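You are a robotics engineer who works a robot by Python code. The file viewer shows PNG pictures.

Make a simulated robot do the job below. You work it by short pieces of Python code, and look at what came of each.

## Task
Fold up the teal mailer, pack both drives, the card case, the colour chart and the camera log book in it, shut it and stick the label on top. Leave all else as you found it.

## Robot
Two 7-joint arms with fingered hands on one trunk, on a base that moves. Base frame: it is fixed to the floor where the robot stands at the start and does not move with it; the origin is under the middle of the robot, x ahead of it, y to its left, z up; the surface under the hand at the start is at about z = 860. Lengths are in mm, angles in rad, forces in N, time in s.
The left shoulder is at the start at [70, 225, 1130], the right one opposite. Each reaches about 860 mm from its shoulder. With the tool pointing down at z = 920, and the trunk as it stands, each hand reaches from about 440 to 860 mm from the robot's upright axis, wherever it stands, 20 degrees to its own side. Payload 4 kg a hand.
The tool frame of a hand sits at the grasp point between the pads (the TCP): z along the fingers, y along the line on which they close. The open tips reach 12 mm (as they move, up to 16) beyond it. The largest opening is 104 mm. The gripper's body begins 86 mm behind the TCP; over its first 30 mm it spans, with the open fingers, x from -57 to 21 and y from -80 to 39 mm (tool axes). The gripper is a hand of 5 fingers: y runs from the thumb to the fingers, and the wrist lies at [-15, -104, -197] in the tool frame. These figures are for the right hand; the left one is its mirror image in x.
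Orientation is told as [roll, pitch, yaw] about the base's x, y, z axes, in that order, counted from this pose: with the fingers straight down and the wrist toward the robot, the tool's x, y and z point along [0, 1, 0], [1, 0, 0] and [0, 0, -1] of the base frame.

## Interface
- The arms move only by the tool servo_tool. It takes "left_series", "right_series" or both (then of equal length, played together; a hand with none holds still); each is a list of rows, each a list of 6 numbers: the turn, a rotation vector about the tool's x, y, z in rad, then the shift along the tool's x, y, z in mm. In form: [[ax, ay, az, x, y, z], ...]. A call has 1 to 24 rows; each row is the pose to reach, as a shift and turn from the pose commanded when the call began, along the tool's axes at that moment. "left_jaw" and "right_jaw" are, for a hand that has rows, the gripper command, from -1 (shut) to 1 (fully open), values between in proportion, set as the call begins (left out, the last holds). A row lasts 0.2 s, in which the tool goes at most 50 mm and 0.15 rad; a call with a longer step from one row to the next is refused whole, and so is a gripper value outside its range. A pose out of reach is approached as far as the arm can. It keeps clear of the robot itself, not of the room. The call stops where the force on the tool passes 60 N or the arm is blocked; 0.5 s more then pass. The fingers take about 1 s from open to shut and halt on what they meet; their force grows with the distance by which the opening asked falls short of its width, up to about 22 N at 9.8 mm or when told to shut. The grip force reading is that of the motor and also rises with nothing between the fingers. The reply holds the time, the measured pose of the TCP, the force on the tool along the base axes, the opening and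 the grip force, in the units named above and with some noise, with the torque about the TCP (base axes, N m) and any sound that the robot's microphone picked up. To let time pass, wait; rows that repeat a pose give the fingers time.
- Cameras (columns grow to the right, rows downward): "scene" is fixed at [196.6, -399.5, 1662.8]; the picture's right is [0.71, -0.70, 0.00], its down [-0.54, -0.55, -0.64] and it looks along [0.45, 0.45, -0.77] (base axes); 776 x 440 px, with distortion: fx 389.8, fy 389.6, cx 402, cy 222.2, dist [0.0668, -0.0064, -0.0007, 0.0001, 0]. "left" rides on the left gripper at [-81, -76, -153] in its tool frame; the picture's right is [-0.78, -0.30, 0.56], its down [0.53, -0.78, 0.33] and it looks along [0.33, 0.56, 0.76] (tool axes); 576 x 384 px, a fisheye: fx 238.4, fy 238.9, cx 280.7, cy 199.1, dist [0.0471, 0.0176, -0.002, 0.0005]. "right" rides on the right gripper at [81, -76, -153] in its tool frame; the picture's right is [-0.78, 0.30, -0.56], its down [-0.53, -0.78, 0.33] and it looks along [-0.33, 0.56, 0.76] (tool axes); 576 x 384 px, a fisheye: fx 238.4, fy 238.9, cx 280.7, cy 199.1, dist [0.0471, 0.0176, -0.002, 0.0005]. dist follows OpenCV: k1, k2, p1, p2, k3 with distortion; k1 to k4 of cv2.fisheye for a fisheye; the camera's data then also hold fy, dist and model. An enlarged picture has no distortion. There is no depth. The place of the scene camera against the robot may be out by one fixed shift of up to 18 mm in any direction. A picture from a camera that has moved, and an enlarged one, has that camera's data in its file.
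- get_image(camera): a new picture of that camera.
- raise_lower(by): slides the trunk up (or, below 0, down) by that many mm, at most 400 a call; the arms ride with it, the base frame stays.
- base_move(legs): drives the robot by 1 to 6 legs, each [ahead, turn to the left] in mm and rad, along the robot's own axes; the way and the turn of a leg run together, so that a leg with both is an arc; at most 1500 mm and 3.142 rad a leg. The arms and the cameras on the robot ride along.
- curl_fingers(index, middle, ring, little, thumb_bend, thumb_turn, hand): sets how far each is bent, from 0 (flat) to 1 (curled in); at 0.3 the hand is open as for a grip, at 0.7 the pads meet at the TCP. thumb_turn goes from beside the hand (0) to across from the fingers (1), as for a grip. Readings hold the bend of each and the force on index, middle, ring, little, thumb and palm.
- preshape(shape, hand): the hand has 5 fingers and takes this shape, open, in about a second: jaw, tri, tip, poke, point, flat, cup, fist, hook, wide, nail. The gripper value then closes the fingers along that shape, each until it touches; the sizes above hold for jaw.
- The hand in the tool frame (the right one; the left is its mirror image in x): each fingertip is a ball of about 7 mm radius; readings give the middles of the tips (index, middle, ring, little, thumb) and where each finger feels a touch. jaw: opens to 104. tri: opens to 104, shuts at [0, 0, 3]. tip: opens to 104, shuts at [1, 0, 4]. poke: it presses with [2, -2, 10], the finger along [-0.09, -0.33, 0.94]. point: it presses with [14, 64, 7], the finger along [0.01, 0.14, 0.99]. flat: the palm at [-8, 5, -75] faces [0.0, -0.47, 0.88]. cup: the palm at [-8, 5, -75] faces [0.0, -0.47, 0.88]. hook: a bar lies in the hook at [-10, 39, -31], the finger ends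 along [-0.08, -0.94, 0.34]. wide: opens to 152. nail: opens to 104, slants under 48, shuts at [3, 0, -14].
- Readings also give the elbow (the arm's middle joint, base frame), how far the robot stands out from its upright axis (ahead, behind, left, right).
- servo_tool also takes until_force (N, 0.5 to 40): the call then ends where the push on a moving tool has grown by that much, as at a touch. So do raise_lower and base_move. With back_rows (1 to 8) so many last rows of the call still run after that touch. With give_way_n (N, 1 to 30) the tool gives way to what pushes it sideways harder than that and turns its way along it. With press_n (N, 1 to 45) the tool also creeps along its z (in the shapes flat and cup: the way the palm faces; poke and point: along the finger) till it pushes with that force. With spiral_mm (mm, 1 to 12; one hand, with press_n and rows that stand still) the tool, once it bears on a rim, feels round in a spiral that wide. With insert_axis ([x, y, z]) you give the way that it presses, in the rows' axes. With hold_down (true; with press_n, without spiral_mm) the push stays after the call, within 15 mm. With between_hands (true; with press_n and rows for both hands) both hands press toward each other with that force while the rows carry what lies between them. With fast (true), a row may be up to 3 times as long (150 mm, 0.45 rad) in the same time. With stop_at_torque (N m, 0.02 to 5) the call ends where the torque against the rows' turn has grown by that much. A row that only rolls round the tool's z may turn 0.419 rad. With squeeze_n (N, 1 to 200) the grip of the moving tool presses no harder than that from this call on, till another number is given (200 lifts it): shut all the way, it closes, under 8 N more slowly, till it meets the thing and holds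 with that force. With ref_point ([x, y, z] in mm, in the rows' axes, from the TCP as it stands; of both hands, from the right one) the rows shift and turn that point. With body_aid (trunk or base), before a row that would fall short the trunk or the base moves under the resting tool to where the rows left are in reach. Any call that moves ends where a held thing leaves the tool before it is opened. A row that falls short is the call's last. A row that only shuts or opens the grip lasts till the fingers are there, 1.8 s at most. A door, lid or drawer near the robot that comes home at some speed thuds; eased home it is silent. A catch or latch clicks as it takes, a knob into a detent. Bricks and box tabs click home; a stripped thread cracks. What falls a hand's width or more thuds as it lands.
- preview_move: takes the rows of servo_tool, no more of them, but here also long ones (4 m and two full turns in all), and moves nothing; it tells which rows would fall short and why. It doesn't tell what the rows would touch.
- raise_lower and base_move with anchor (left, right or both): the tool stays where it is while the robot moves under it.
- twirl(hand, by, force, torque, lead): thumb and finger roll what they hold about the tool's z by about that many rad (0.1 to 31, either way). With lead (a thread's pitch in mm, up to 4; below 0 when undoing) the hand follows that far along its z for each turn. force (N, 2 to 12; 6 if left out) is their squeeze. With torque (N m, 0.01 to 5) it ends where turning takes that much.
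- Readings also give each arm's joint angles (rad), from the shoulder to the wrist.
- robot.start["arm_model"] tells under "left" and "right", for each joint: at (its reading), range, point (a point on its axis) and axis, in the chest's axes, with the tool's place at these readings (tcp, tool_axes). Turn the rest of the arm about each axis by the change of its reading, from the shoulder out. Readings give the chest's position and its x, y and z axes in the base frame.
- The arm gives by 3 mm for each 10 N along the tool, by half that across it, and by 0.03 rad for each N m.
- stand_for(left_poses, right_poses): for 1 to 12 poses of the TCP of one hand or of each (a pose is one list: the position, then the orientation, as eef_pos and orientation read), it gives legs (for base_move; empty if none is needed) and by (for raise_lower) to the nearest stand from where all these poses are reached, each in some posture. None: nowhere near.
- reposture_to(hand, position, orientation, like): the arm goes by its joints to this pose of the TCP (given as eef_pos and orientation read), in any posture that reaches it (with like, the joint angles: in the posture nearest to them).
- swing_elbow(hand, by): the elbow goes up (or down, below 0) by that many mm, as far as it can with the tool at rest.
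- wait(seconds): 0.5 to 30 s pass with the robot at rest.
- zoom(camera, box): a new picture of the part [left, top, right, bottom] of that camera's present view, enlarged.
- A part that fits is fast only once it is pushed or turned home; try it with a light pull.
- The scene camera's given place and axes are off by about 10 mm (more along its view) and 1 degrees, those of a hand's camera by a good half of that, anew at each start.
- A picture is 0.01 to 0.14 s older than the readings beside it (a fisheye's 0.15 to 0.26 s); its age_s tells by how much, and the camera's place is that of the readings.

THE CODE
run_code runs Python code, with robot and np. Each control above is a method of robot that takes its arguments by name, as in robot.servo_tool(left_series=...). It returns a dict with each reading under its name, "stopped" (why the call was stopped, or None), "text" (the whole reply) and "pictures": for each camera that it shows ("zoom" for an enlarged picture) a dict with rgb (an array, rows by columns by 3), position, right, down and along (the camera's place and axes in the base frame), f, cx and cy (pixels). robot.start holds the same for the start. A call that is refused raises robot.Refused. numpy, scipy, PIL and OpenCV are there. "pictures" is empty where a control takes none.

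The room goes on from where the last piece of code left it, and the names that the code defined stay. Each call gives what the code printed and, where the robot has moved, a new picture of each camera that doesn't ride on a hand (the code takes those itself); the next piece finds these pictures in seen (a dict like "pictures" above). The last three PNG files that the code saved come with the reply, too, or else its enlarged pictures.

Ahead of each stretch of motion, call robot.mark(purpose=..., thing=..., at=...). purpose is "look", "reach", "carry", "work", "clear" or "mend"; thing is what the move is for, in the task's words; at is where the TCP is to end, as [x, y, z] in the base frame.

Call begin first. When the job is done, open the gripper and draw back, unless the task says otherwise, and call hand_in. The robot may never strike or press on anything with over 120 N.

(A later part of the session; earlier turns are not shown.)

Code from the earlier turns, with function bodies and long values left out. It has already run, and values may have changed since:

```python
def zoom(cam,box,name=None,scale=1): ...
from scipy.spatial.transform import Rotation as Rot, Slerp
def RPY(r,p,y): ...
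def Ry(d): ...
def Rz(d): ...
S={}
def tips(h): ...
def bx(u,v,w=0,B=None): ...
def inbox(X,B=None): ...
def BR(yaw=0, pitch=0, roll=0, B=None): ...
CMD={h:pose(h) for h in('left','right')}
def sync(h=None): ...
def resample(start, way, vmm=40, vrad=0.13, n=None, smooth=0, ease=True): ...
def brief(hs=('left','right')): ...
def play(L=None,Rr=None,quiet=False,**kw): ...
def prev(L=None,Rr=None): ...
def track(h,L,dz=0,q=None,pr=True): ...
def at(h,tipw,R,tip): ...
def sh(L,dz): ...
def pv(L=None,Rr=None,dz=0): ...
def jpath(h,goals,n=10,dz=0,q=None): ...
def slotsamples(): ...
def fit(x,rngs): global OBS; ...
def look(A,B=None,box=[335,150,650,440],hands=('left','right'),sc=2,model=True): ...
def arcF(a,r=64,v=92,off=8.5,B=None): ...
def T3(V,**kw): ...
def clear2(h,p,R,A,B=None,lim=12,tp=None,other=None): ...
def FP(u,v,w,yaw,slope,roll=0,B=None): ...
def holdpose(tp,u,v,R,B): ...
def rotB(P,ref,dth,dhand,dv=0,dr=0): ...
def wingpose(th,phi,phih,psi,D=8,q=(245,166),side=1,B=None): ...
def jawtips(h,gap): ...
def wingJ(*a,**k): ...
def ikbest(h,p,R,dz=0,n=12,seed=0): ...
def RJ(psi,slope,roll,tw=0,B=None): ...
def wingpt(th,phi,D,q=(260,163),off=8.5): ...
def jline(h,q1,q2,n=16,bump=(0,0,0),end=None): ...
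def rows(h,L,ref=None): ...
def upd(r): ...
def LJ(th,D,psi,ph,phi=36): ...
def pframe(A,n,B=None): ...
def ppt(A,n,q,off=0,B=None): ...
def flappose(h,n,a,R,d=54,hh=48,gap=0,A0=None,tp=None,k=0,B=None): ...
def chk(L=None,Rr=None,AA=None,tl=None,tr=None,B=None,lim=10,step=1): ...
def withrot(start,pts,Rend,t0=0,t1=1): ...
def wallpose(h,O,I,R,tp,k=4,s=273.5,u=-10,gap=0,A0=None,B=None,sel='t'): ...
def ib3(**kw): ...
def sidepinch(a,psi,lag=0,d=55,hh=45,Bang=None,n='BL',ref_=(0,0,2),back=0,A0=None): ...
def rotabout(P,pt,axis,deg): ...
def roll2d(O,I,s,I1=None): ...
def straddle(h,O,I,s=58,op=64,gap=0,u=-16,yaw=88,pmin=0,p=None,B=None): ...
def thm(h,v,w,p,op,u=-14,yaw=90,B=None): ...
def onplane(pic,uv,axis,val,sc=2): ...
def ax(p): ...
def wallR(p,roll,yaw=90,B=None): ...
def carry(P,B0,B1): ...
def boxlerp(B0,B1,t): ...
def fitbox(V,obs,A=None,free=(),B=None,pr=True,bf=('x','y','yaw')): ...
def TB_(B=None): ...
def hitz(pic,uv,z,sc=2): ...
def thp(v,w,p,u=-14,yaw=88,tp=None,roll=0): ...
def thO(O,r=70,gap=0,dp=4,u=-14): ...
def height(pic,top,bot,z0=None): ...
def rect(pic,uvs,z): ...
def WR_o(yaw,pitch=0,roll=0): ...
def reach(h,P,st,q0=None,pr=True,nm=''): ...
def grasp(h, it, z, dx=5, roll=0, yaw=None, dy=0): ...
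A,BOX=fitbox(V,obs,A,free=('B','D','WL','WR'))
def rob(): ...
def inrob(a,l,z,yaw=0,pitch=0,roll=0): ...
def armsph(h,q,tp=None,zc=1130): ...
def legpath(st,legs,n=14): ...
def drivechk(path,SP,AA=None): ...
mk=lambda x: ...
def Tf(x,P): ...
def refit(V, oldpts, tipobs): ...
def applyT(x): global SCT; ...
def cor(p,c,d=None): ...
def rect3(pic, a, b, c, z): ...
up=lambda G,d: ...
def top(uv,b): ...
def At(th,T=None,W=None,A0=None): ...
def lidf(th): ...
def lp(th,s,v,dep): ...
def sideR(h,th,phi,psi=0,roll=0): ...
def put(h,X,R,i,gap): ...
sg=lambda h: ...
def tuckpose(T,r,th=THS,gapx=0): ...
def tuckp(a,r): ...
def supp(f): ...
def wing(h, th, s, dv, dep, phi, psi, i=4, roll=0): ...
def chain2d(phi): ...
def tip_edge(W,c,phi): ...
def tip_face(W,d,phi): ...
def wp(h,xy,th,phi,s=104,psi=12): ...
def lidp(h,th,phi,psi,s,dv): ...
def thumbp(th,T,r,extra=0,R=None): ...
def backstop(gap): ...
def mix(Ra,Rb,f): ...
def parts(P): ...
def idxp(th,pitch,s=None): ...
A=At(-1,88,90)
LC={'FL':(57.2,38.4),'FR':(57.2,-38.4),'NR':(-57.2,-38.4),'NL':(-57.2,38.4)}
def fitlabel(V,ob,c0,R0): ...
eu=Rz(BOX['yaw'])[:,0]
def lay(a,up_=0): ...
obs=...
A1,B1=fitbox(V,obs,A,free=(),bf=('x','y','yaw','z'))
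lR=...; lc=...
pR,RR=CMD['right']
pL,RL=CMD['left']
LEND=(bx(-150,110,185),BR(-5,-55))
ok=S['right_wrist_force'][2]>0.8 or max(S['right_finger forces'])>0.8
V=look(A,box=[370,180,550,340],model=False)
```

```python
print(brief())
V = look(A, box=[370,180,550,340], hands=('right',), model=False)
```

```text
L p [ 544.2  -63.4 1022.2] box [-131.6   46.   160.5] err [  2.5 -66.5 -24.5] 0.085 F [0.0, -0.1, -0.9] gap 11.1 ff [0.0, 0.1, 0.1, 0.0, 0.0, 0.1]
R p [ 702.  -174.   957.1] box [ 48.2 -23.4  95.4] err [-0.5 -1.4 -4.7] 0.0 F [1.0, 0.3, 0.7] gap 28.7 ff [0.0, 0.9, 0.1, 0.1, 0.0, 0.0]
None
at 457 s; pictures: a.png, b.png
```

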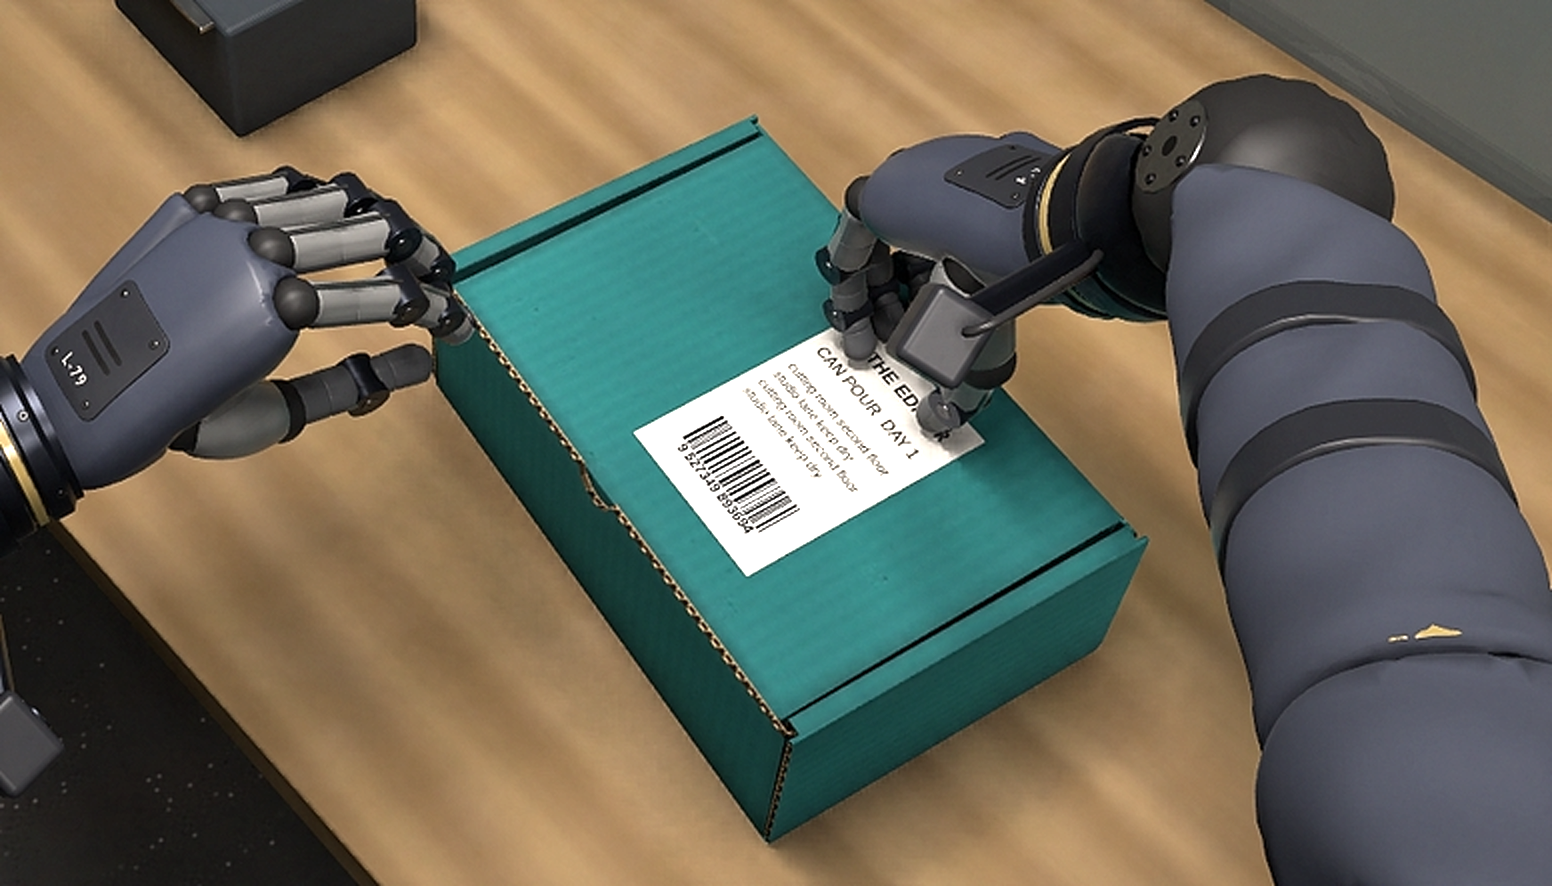

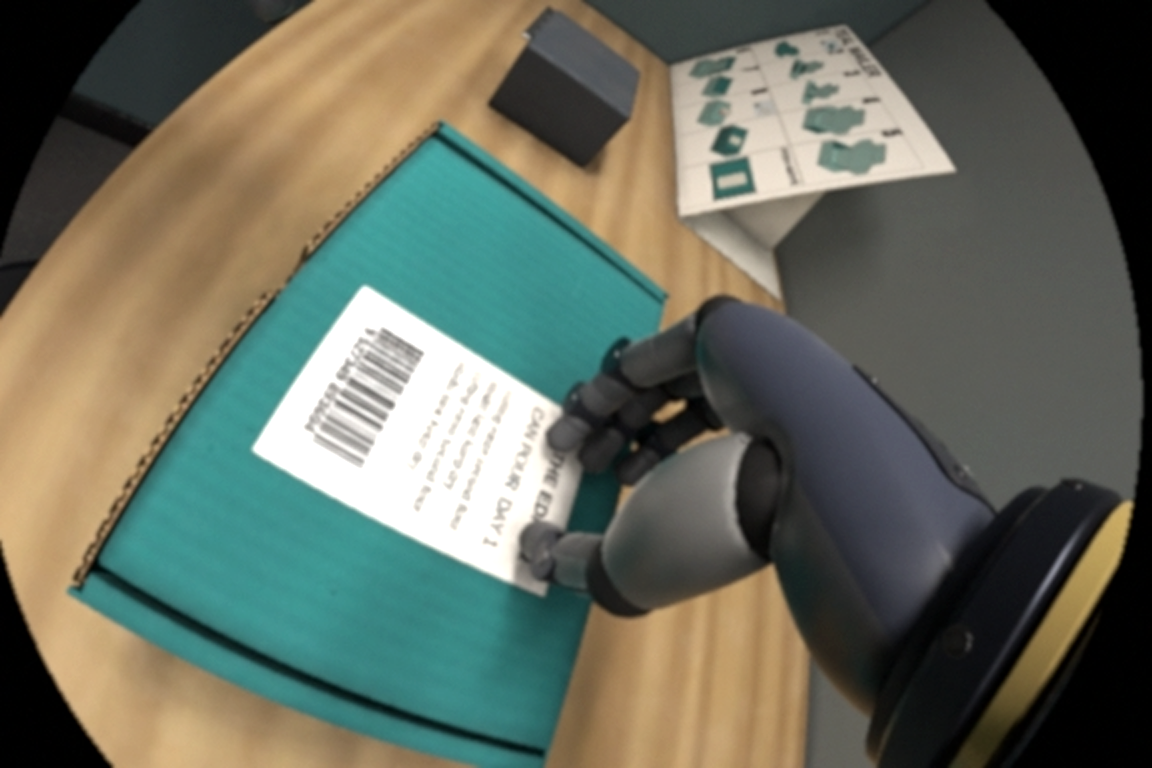

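```python
sync()
print(np.round([inbox(t) for t in tips('right')],1))
R0=BR(88)
for u in (30,-2,-38):
    print(u, prev(None,[(bx(u,-22,100),R0),(bx(u,-22,92),R0)]))
print(S['right_joints'] if 'right_joints' in S else [k for k in S])
z=zoom('right',[325,5,485,115])
from PIL import Image
Image.fromarray(np.array(z['rgb'])).save('a.png')
```

```text
[[ 42.7  -1.9  91.4]
 [ 60.4  -2.8  91.2]
 [ 77.1  -2.6  95.1]
 [ 91.8  -1.  107.1]
 [ 47.2 -45.9  92.9]]
30 every row is in reach
right fingertips at the last pose, as now bent (base frame): [[684.0, -146.0, 949.0], [701.0, -150.0, 949.0], [717.0, -154.0, 953.0], [731.0, -156.0, 965.0], [678.0, -189.0, 950.0]]
-2 every row is in reach
right fingertips at the last pose, as now bent (base frame): [[653.0, -138.0, 949.0], [669.0, -143.0, 949.0], [686.0, -146.0, 953.0], [700.0, -148.0, 965.0], [647.0, -181.0, 950.0]]
-38 every row is in reach
right fingertips at the last pose, as now bent (base frame): [[618.0, -130.0, 949.0], [634.0, -134.0, 949.0], [651.0, -138.0, 953.0], [665.0, -140.0, 965.0], [612.0, -173.0, 950.0]]
['stopped', 'time_s', 'left_eef_pos', 'left_orientation', 'left_wrist_force', 'left_wrist_torque', 'left_finger_gap', 'left_finger_force', 'left_shape', 'left_bend', 'left_finger forces', 'left_fingertips', 'left_joint angles', 'left_elbow', 'right_eef_pos', 'right_orientation', 'right_wrist_force', 'right_wrist_torque', 'right_finger_gap', 'right_finger_force', 'right_shape', 'right_bend', 'right_finger forces', 'right_fingertips', 'right_joint angles', 'right_elbow', 'trunk travel left (down, up)', 'robot x, y, heading', 'stands out', 'chest position', 'chest axes', 'arm_model', "left joints allow a turn about the tool's z of", "right joints allow a turn about the tool's z of", 'stopped in row 8 (right hand)',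 'left_mean force', 'right_mean force', 'stopped in row 11 (right hand)', 'heard', 'stopped in row 5 (right hand)', 'stopped in row 3 (left hand)', 'cut short', 'taken', 'stopped in row 4 (right hand)', 'stopped in row 4 (left hand)', 'right_still pressing with', 'left hand out of reach, approached as far as the arm can', 'right_touch']
at 457 s; pictures: scene, a.png
```

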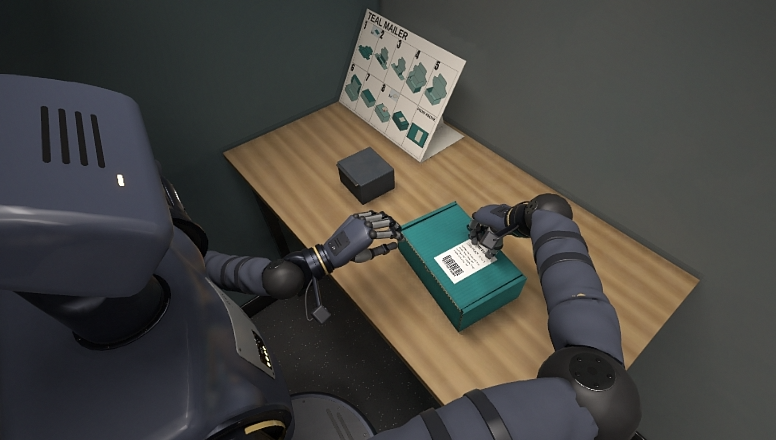

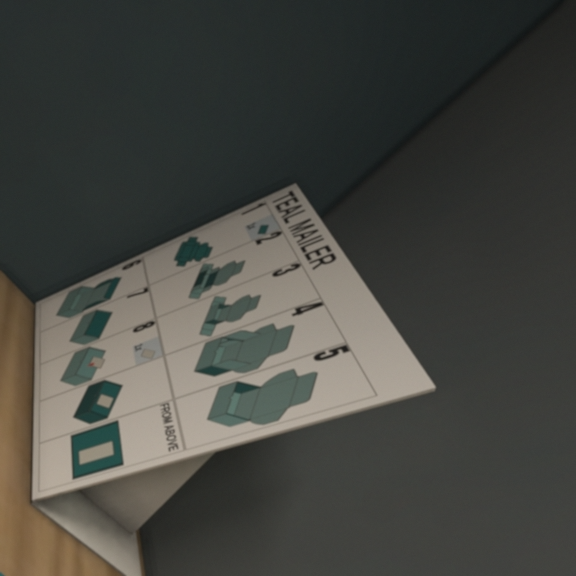

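```python
R0=BR(88)
robot.mark(purpose='work',thing='label',at=[float(x) for x in bx(30,-21,94)])
play(None,[(bx(42,-22.5,100),R0),(bx(32,-21,99),R0),(bx(30,-21,94.5),R0)],quiet=True)
p=(bx(30,-21,94.5),R0)
r=play(None,[p]*5,press_n=12)
print(np.round([inbox(t) for t in tips('right')],1), S['right_finger forces'], S.get('right_mean force'))
V = look(A, box=[370,180,550,340], hands=(), model=False)
```

```text
>> right_touch: [-, -, -, -, [3.7, -25.9, 11.6]] | right joints allow a turn about the tool's z of: [0.524, -1.047]
  >> left_mean force: [0.21, -0.05, -0.13] | right_mean force: [-0.6, -0.65, 10.23] | right_touch: [-, [-12.4, 19.5, 12.2], -, -, [3.7, -27.1, 12.4]] | right joints allow a turn about the tool's z of: [0.524, -1.047]
R p [ 684.2 -165.8  957.5] box [ 28.9 -19.7  95.8] err [0. 0. 0.] 0.0 F [-0.4, -1.5, 11.6] gap 28.7 ff [0.1, 3.4, 0.0, 0.1, 8.7, 0.0]
[[ 23.4   1.7  91.7]
 [ 41.1   1.   91.8]
 [ 57.7   1.3  96.1]
 [ 72.2   3.  108.3]
 [ 28.1 -43.1  93. ]] [0.1, 3.4, 0.0, 0.1, 8.7, 0.0] [-0.6, -0.65, 10.23]
at 460 s; pictures: scene, a.png
```

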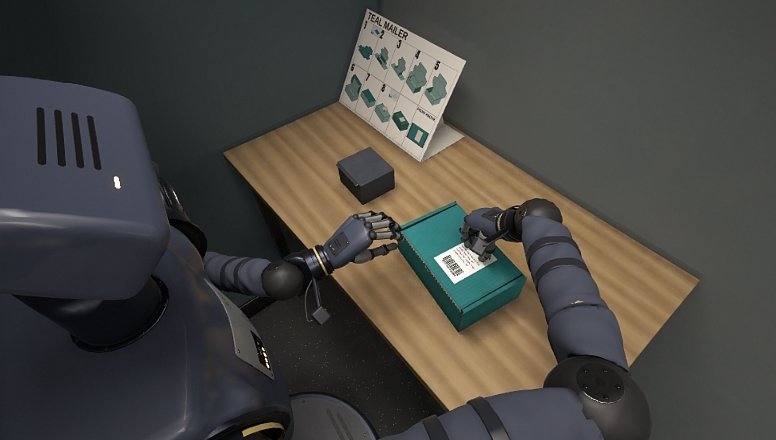

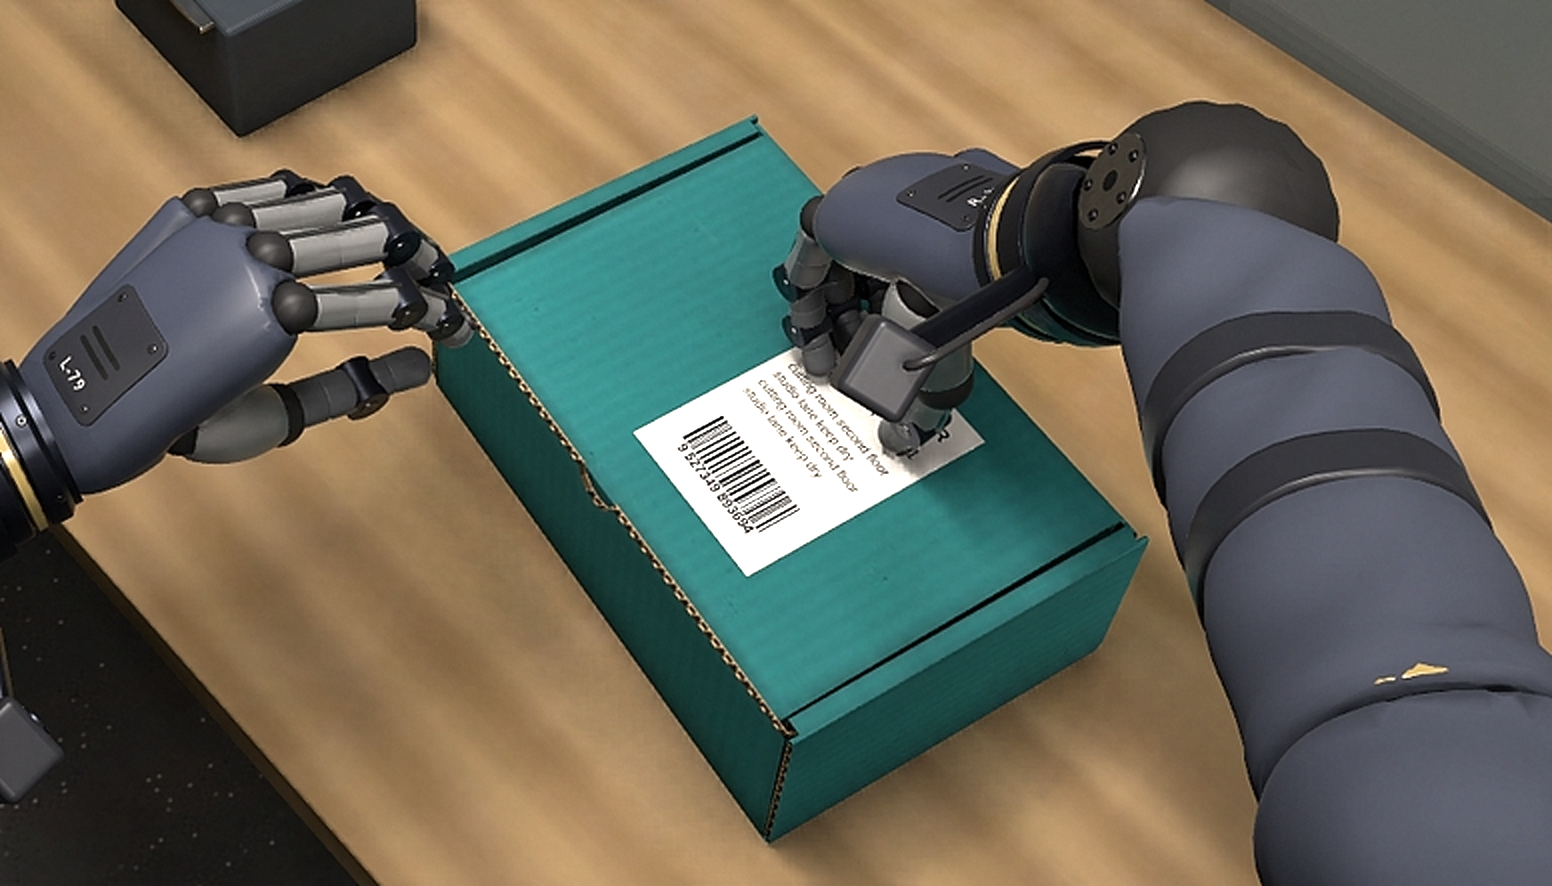

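```python
robot.mark(purpose='work',thing='label',at=[float(x) for x in bx(0,-21,94)])
play(None,[(bx(22,-21,101),R0),(bx(4,-21,100),R0),(bx(0,-21,94.5),R0)],quiet=True,right_jaw=10/52-1)
p=(bx(0,-21,94.5),R0)
r=play(None,[p]*5,press_n=12)
print(np.round([inbox(t) for t in tips('right')],1), S['right_finger forces'], S.get('right_mean force'))
robot.mark(purpose='work',thing='label',at=[float(x) for x in bx(-38,-21,93)])
play(None,[(bx(-8,-21,101),R0),(bx(-33,-21,99.5),R0),(bx(-38,-21,93.5),R0)],quiet=True,right_jaw=30/52-1)
p=(bx(-38,-21,93.5),R0)
r=play(None,[p]*5,press_n=12)
print(np.round([inbox(t) for t in tips('right')],1), S['right_finger forces'], S.get('right_mean force'))
V = look(A, box=[370,180,550,340], hands=('right',), model=False)
```

```text
>> right_touch: [[6.6, 6.7, 10.9], [-12.9, 6.6, 9.8], -, -, -] | right joints allow a turn about the tool's z of: [0.349, -1.571]
  >> right_touch: [[9.2, 13.6, 12.6], [-13.7, 9.6, 12.1], -, -, [3.4, -17.0, 11.6]] | right joints allow a turn about the tool's z of: [0.349, -1.571] | stopped in row 1 (right hand): the held thing left the tool; the commanded pose is now the measured one
STOPPED: stopped in row 1 (right hand): the held thing left the tool; the commanded pose is now the measured one
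R p [ 657.2 -158.   956.4] box [  0.9 -18.7  94.7] err [0. 0. 0.] 0.0 F [-0.6, -1.1, 5.2] gap 9.4 ff [1.8, 1.6, 0.0, 0.0, 1.6, 0.0]
[[ -4.3  -5.7  90.4]
 [ 12.8  -7.1  90.5]
 [ 29.   -6.5  94.8]
 [ 44.1  -5.4 107.2]
 [  0.4 -31.7  91.2]] [1.8, 1.6, 0.0, 0.0, 1.6, 0.0] [-0.6, -0.65, 10.23]
  >> right_touch: [-, [-15.5, 19.9, 11.8], -, -, [3.4, -27.4, 12.1]] | right joints allow a turn about the tool's z of: [0.175, -2.443]
  >> left_mean force: [0.08, 0.05, 0.09] | right_mean force: [1.01, 0.01, 9.51] | right_touch: [[9.3, 21.3, 12.5], [-14.3, 17.9, 11.1], -, -, [3.4, -20.7, 11.1]] | right joints allow a turn about the tool's z of: [0.175, -2.443]
R p [ 619.3 -150.3  952.6] box [-37.8 -20.3  90.9] err [0. 0. 0.] 0.0 F [1.2, -1.3, 11.0] gap 30.0 ff [1.0, 2.2, 0.0, 0.0, 8.7, 0.0]
[[-43.3  -0.3  86.9]
 [-26.1  -0.4  88.6]
 [ -9.    2.1  91.4]
 [  4.8   1.7 103.2]
 [-38.2 -38.7  88.8]] [1.0, 2.2, 0.0, 0.0, 8.7, 0.0] [1.01, 0.01, 9.51]
at 464 s; pictures: scene, a.png, b.png
```

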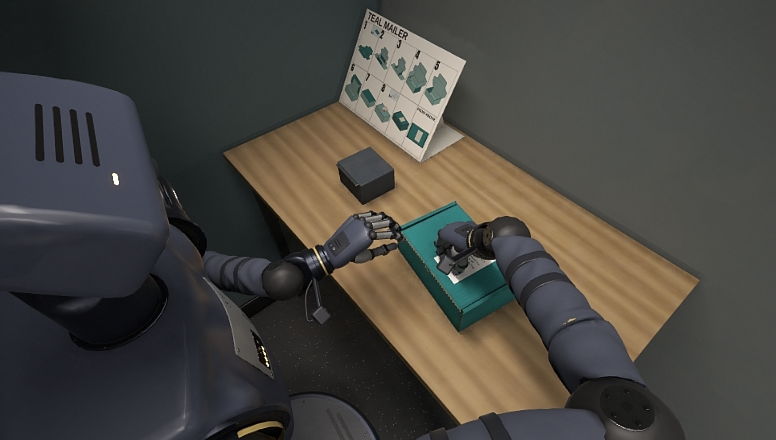

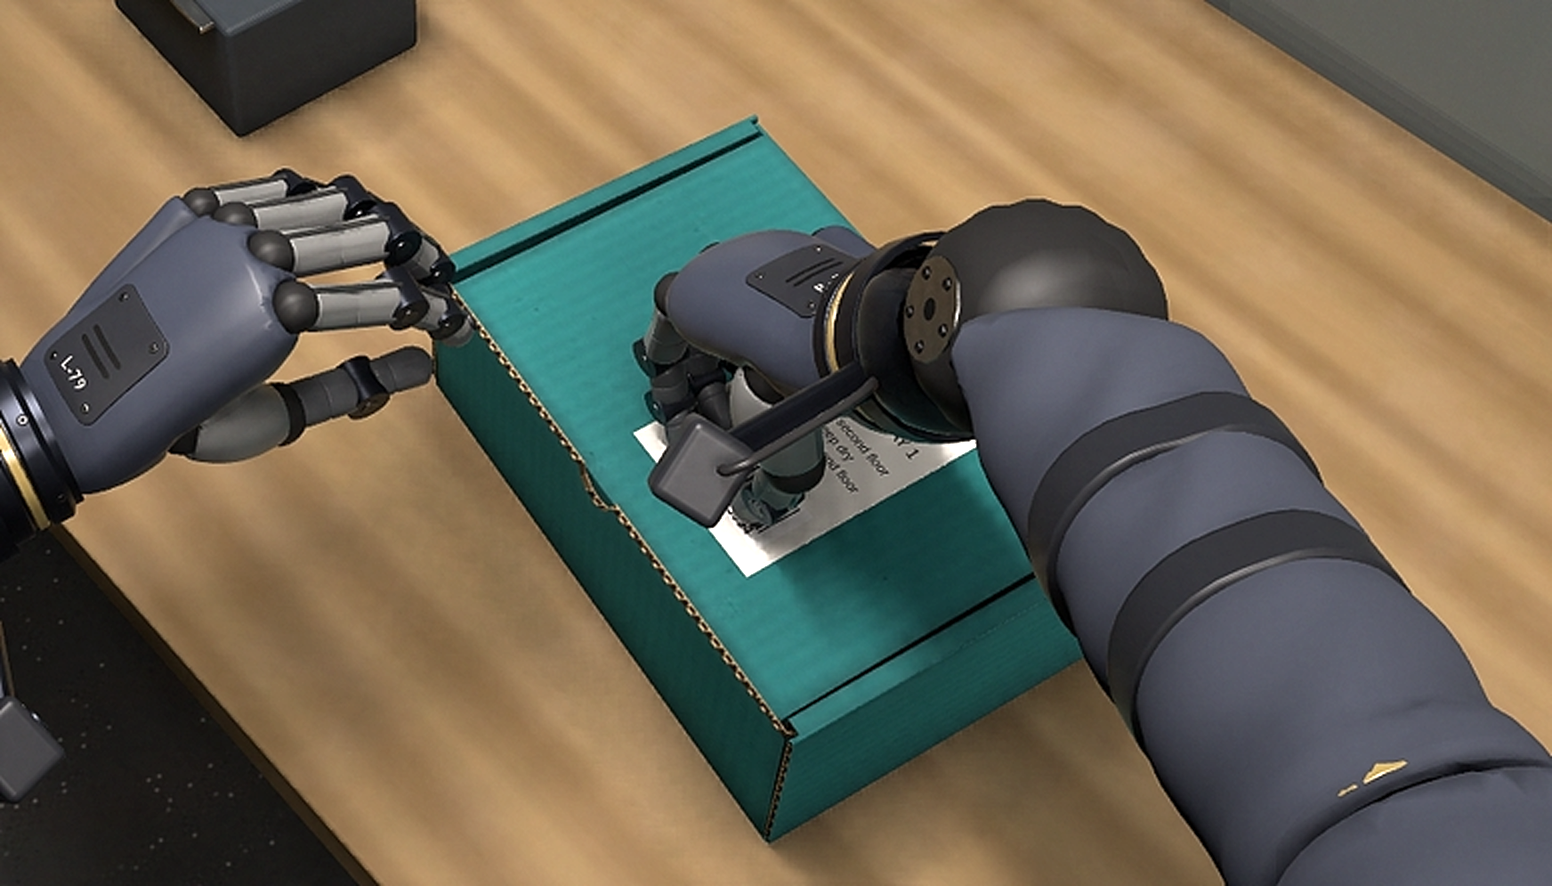

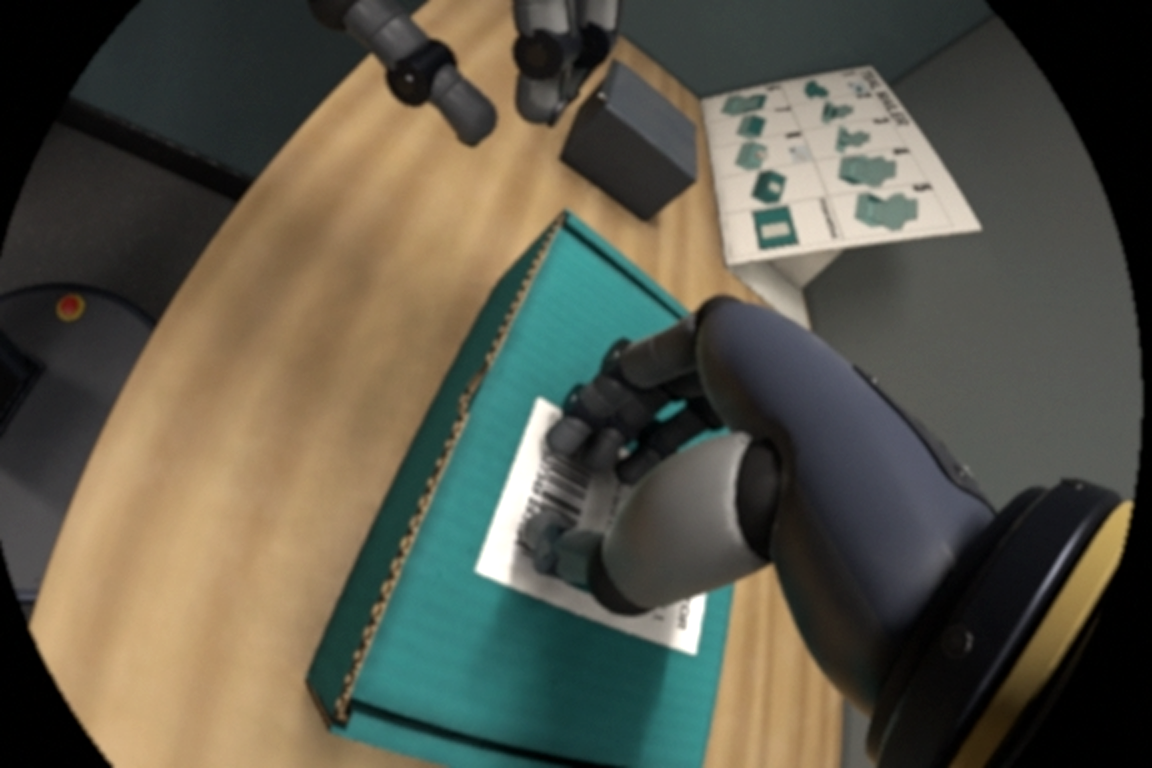

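```python
sync('right')
robot.mark(purpose='work',thing='label',at=[float(x) for x in bx(8,-21,93)])
q0=inbox(CMD['right'][0]); print(q0)
# keep the present depth of the aim; follow the lid's slight rise toward the hinge
R1=CMD['right'][1]
path=[(bx(q0[0]+(8-q0[0])*f, q0[1]+(-21-q0[1])*f, q0[2]-2.5+3.0*f),R1) for f in (0.08,0.25,0.43,0.61,0.79,0.93,1,1,1)]
r=play(None,path,press_n=10)
print(np.round([inbox(t) for t in tips('right')],1), S['right_finger forces'], S.get('right_mean force'))
V = look(A, box=[370,180,550,340], hands=('right',), model=False)
```

```text
[-37.78 -20.28  90.9 ]
  >> left_mean force: [-0.01, 0.13, 0.17] | right_mean force: [-4.06, 0.34, 10.17] | right_touch: [[10.6, 21.9, 12.4], [-14.7, 18.7, 10.6], -, -, [4.6, -22.7, 11.4]] | right joints allow a turn about the tool's z of: [0.349, -1.396]
R p [ 662.5 -162.8  955.4] box [  7.2 -22.   93.7] err [0. 0. 0.] 0.0 F [-3.1, 1.5, 10.2] gap 29.7 ff [0.7, 1.0, 0.0, 0.0, 8.1, 0.0]
[[  1.7  -0.8  90.3]
 [ 18.9  -2.2  91.3]
 [ 36.    0.3  94.1]
 [ 49.7  -0.1 105.9]
 [  3.1 -42.1  90.5]] [0.7, 1.0, 0.0, 0.0, 8.1, 0.0] [-4.06, 0.34, 10.17]
at 466 s; pictures: scene, a.png, b.png
```

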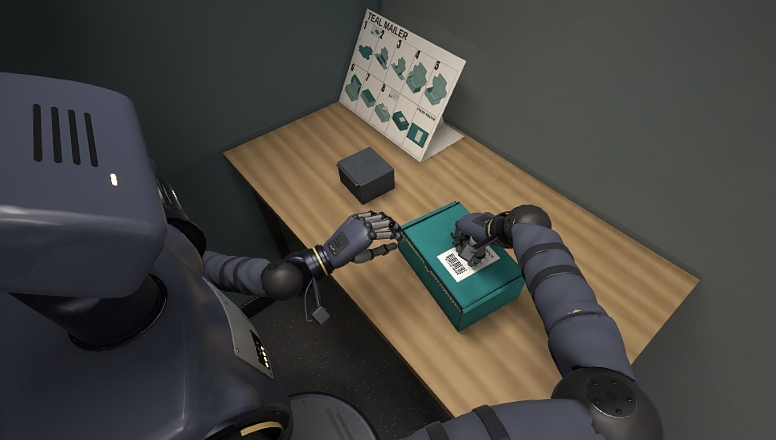

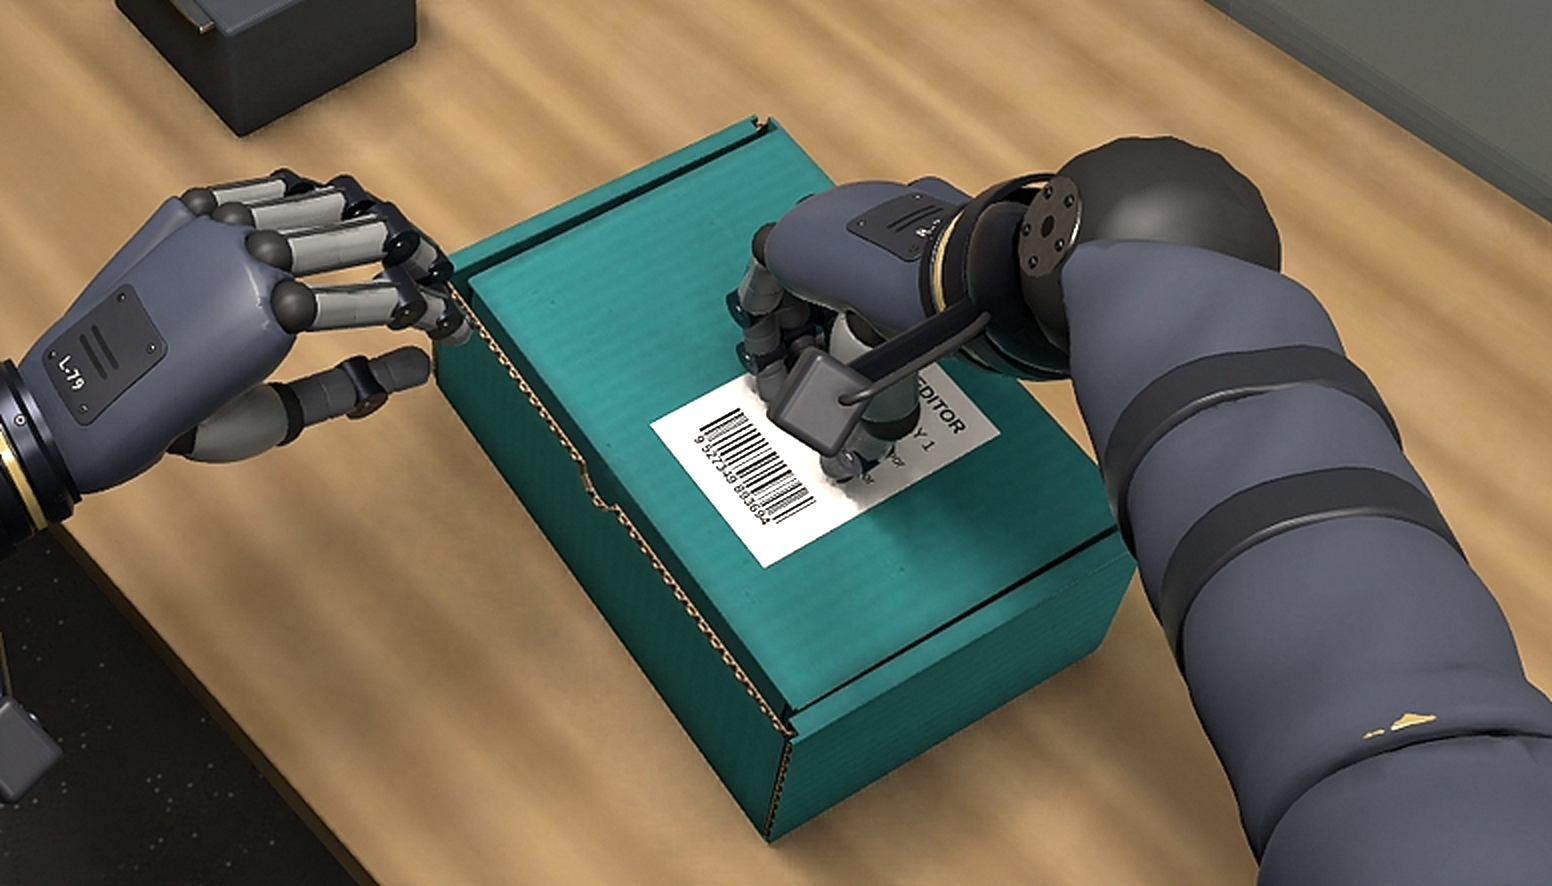

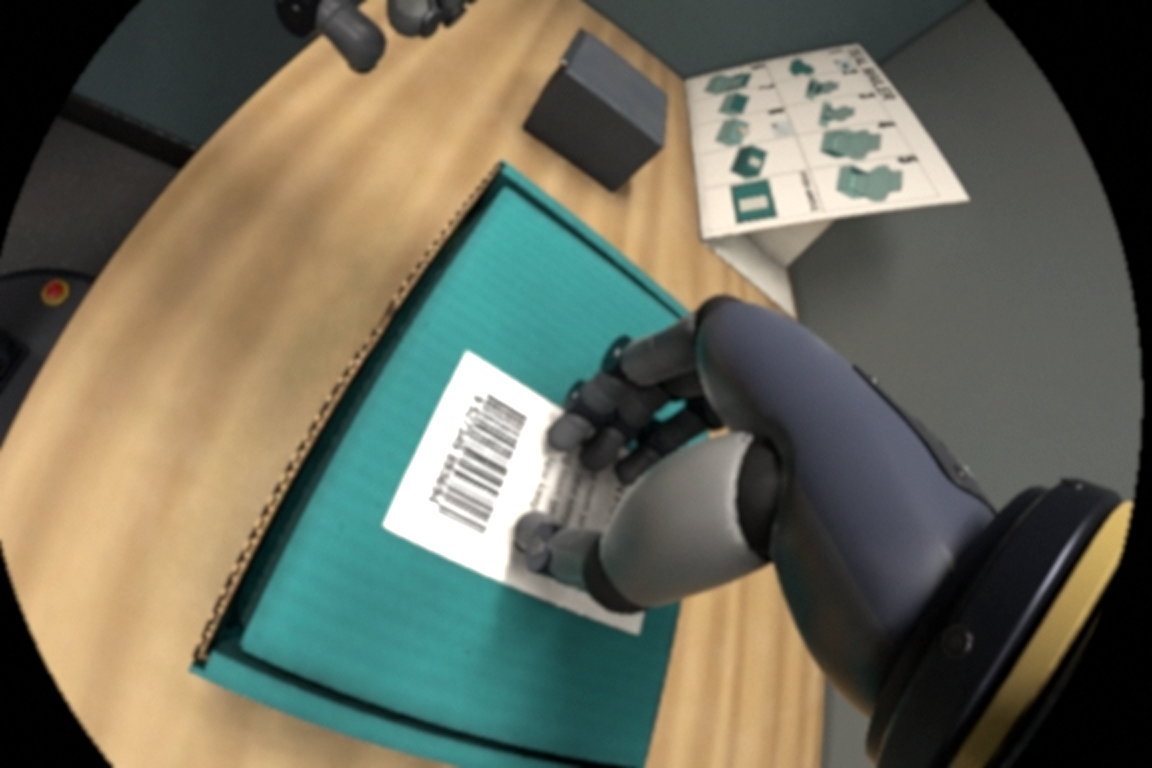

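```python
sync('right')
robot.mark(purpose='mend',thing='lid of the mailer',at=[float(x) for x in bx(-18,-21,92)])
q0=inbox(CMD['right'][0]); print(q0)
R1=CMD['right'][1]
path=[(bx(q0[0]+(-18-q0[0])*f, q0[1]+(-21-q0[1])*f, q0[2]-2.2-1.5*f),R1) for f in (0.15,0.4,0.65,0.88,1,1)]
r=play(None,path,press_n=10)
print(np.round([inbox(t) for t in tips('right')],1), S['right_finger forces'], S.get('right_mean force'))
V = look(A, box=[370,180,550,340], hands=('right',), model=False)
```

```text
[  7.16 -22.04  93.7 ]
  >> right_touch: [[10.0, 22.4, 11.4], [-13.1, 19.3, 11.9], -, -, [-2.1, -22.9, 12.0]] | right joints allow a turn about the tool's z of: [0.349, -2.269]
R p [ 642.5 -155.6  955.5] box [-14.  -19.9  93.8] err [0. 0. 0.] 0.0 F [3.1, 0.0, 9.6] gap 29.2 ff [0.6, 0.4, 0.0, 0.1, 8.0, 0.1]
[[-19.4   1.4  90.4]
 [ -2.3   0.   91.5]
 [ 14.8   2.5  94.5]
 [ 28.5   2.2 106.4]
 [-10.8 -39.4  92.1]] [0.6, 0.4, 0.0, 0.1, 8.0, 0.1] [-4.06, 0.34, 10.17]
at 467 s; pictures: scene, a.png, b.png
```

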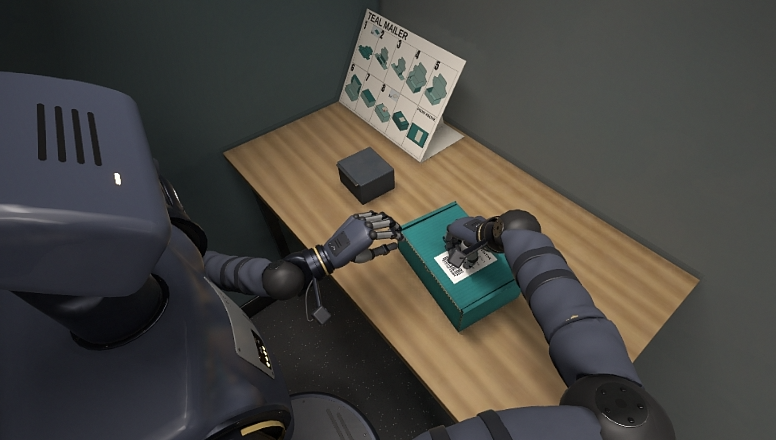

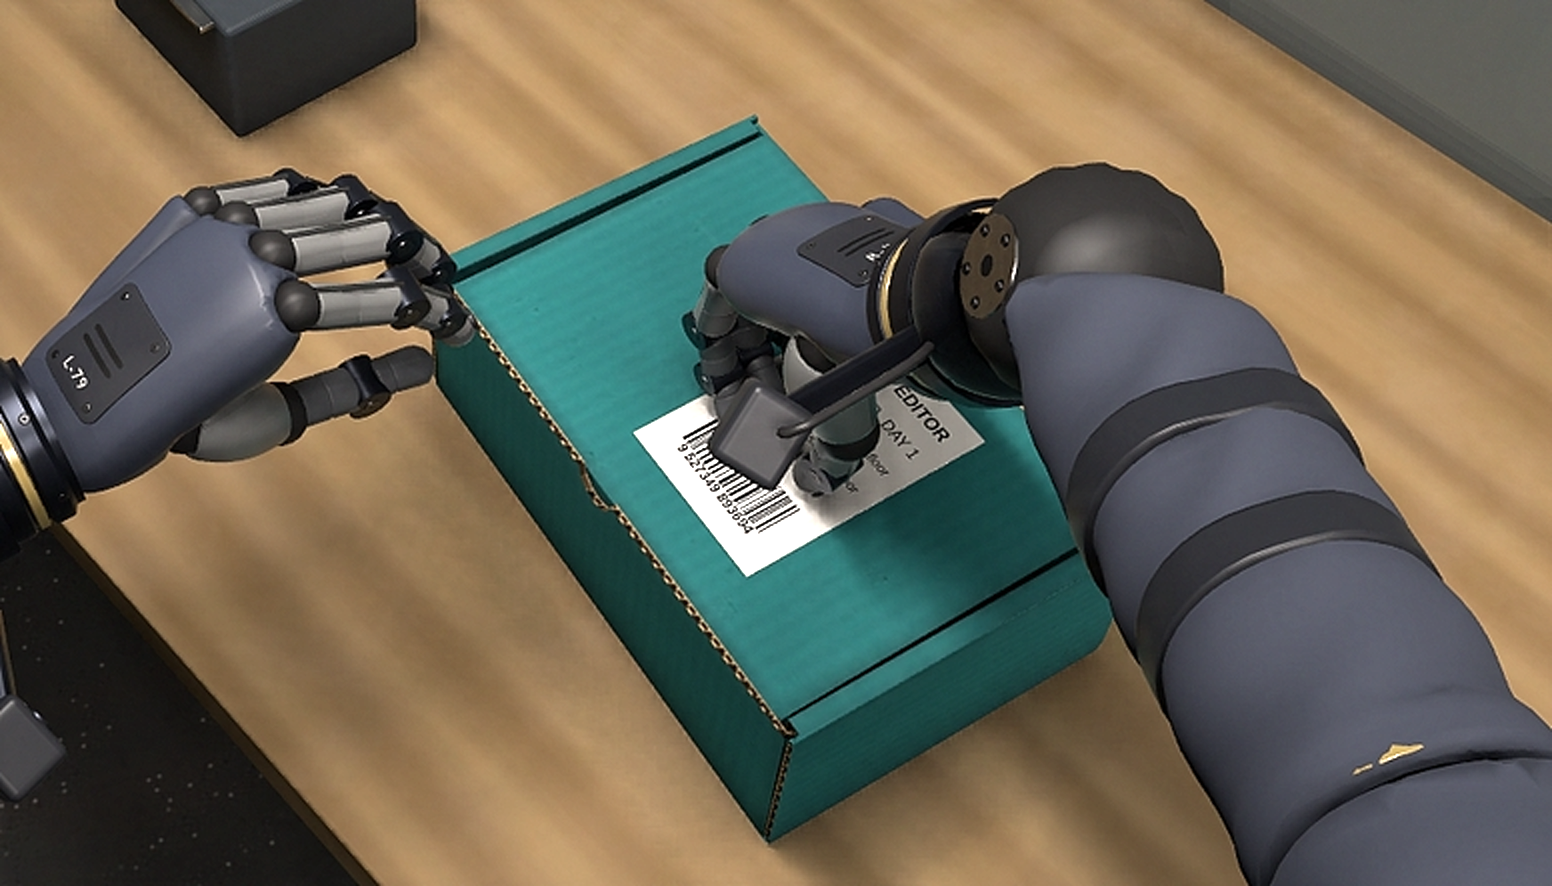

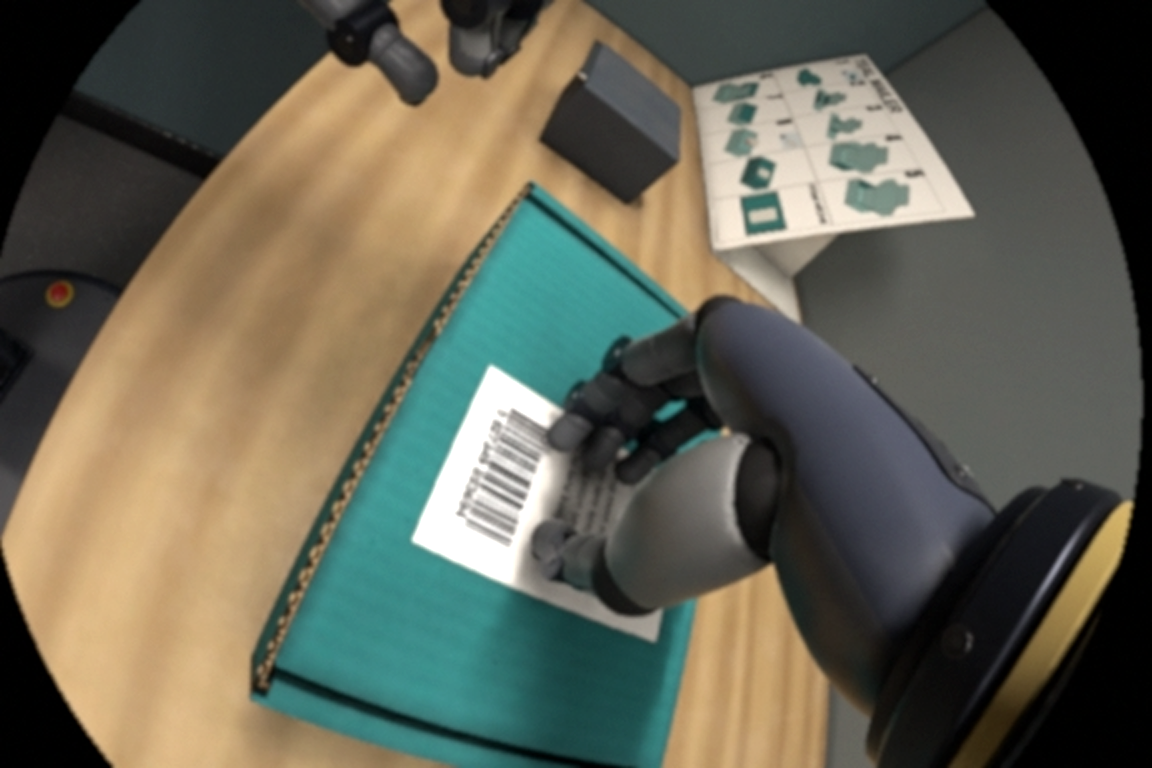

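```python
sync()
pL,RL=CMD['left']; pR,RR=CMD['right']
print(S['left_joint angles'],S['left_elbow'],S['right_elbow'],S['left_orientation'])
wayR=[(pR+np.array([0,0,45.]),RR),(bx(-40,-130,190),mix(RR,BR(50,-15),0.5)),(bx(-50,-270,190),BR(50,-15))]
wayL=[(np.array([560,30,1040.]),RL),(np.array([575,125,1050.]),RL)]
n=max(len(resample(CMD['right'],wayR,40,0.13,None,0.7)),len(resample(CMD['left'],wayL,40,0.13,None,0.7)))
rowsR=resample(CMD['right'],wayR,40,0.13,n,0.7); rowsL=resample(CMD['left'],wayL,40,0.13,n,0.7)
print(n, np.round(wayR[-1][0]))
print(prev(rowsL,rowsR))
print(np.round([inbox(x[0]) for x in rowsR]))
print(np.round(BR(50,-15),2), np.round(RL,2))
```

```text
[-0.105, 0.503, -0.822, 2.503, -1.077, -0.963, 1.066] [229.5, 279.4, 913.9] [423.7, -480.1, 1235.3] [0.014, -1.027, -0.288]
9 [ 547. -390. 1052.]
left hand would fall short: row 1, 2, 3, 4, 5, 6, 7, 8, 9 (row 1: joint 4 at its end (1 is at the shoulder); short by 8.0 mm and 0.0 rad; the last pose is in reach with the trunk moved by 50.0 mm; with body_aid the robot looks for a place from which the rows are in reach)
left fingertips at the last pose, as now bent (base frame): [[583.0, 116.0, 1056.0], [588.0, 133.0, 1056.0], [590.0, 149.0, 1060.0], [585.0, 167.0, 1067.0], [571.0, 126.0, 1034.0]]
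right fingertips at the last pose, as now bent (base frame): [[561.0, -373.0, 1048.0], [571.0, -387.0, 1048.0], [582.0, -400.0, 1052.0], [588.0, -412.0, 1063.0], [534.0, -405.0, 1039.0]]
[[ -15.  -22.  112.]
 [ -18.  -37.  141.]
 [ -25.  -66.  160.]
 [ -33. -100.  175.]
 [ -39. -136.  186.]
 [ -43. -174.  190.]
 [ -46. -212.  190.]
 [ -49. -251.  190.]
 [ -50. -270.  190.]]
[[-0.59  0.78  0.21]
 [ 0.81  0.57  0.15]
 [ 0.    0.26 -0.97]] [[ 0.27  0.5   0.82]
 [ 0.96 -0.15 -0.23]
 [ 0.01  0.86 -0.52]]
at 467 s; pictures: scene
```

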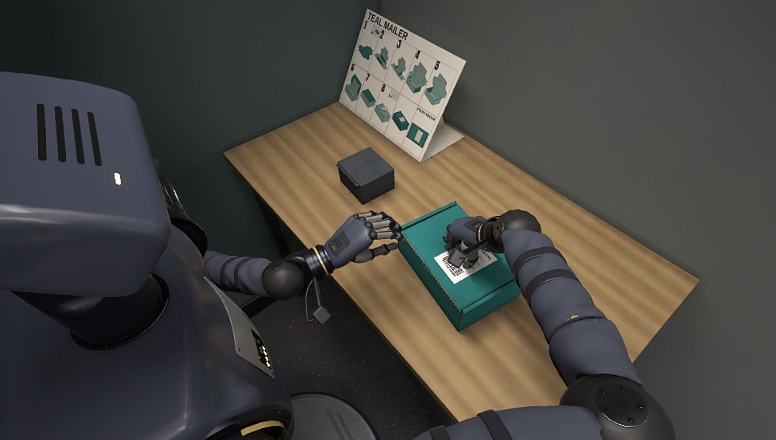

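```python
for tgt,rpy in (((600,90,1060),(0,-0.75,-0.2)),((590,100,1040),(0,-0.6,-0.2)),((570,110,1040),(0,-0.45,-0.2)),((620,80,1070),(0,-0.9,-0.25))):
    wayL=[(np.array(tgt,float),RPY(*rpy))]
    rowsL=resample(CMD['left'],wayL,40,0.13,n,0.7)
    print(tgt,rpy,len(rowsL),np.round(inbox(np.array(tgt,float))),prev(rowsL,rowsR).split('\n')[0])
```

```text
(600, 90, 1060) (0, -0.75, -0.2) 9 [-114.  208.  198.] left hand would fall short: row 1, 2, 3, 4, 5, 6, 7, 8, 9 (row 1: joint 4 at its end (1 is at the shoulder); short by 8.0 mm and 0.017 rad; the last pose is in reach with the trunk moved by 100.0 mm; with body_aid the robot looks for a place from which the rows are in reach)
(590, 100, 1040) (0, -0.6, -0.2) 9 [-126.  216.  178.] left hand would fall short: row 1, 2, 3, 4, 5, 6, 7, 8, 9 (row 1: joint 4 at its end (1 is at the shoulder); short by 9.0 mm and 0.017 rad; the last pose is in reach with the trunk moved by 100.0 mm; with body_aid the robot looks for a place from which the rows are in reach)
(570, 110, 1040) (0, -0.45, -0.2) 9 [-148.  221.  178.] left hand would fall short: row 1, 2, 3, 4, 5, 6, 7, 8, 9 (row 1: joint 4 at its end (1 is at the shoulder); short by 10.0 mm and 0.035 rad; the last pose is in reach with the trunk moved by 150.0 mm; with body_aid the robot looks for a place from which the rows are in reach)
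(620, 80, 1070) (0, -0.9, -0.25) 9 [-92. 203. 208.] left hand would fall short: row 1, 2, 3, 4, 5, 6, 7, 8, 9 (row 1: joint 4 at its end (1 is at the shoulder); short by 7.0 mm and 0.0 rad; the last pose is in reach with the trunk moved by 50.0 mm; with body_aid the robot looks for a place from which the rows are in reach)
at 467 s; pictures: scene
```

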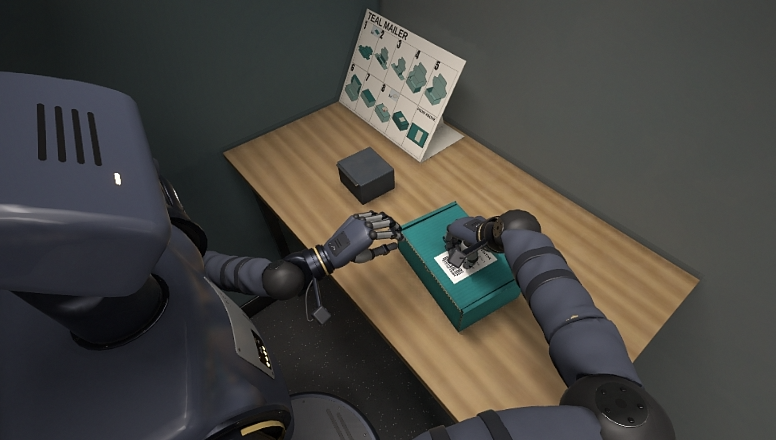

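```python
print(S['trunk travel left (down, up)'])
end=bx(-45,-230,215)
robot.mark(purpose='clear',thing='mailer',at=[float(x) for x in end])
r=upd(robot.raise_lower(by=100)); print(r['stopped']); sync(); brief()
pR,RR=CMD['right']
rowsR=resample(CMD['right'],[(end,BR(55,-12))],40,0.13,None,0.7)
rowsL=[CMD['left']]*len(rowsR)
t=prev(rowsL,rowsR); print(t.split('\n')[0])
if 'right hand would fall short' not in t:
    r=play(rowsL,rowsR,left_jaw=1,right_jaw=1)
V = look(A, box=[370,180,550,340], hands=('right','left'), model=False)
```

```text
[-703.0, 237.0]
the held thing left the tool; the commanded pose is now the measured one
L p [ 545.6  -64.8 1041.5] box [-129.9   45.   179.8] err [0. 0. 0.] 0.0 F [0.2, -0.1, 0.3] gap 11.2 ff [0.0, 0.0, 0.0, 0.1, 0.0, 0.0]
R p [ 640.2 -157.   967. ] box [-15.9 -21.8 105.3] err [0. 0. 0.] 0.0 F [-0.1, 0.5, -0.4] gap 31.3 ff [0.0, 0.0, 0.1, 0.0, 0.0, 0.1]
every row is in reach
  >> left joints allow a turn about the tool's z of: [0.0, 0.0] | right joints allow a turn about the tool's z of: [3.142, -3.142]
L p [ 543.8  -64.  1041.2] box [-131.8   45.4  179.5] err [-1.8  0.8 -0.3] 0.002 F [-0.1, -0.3, 0.3] gap 98.1 ff [0.0, 0.0, 0.1, 0.0, 0.0, 0.0]
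R p [ 561.2 -351.9 1078.3] box [ -45.7 -229.9  216.6] err [-0.7  0.2  1.6] 0.005 F [0.5, 0.2, -0.2] gap 97.3 ff [0.0, 0.0, 0.0, 0.1, 0.0, 0.0]
at 474 s; pictures: scene, a.png, b.png, c.png
```

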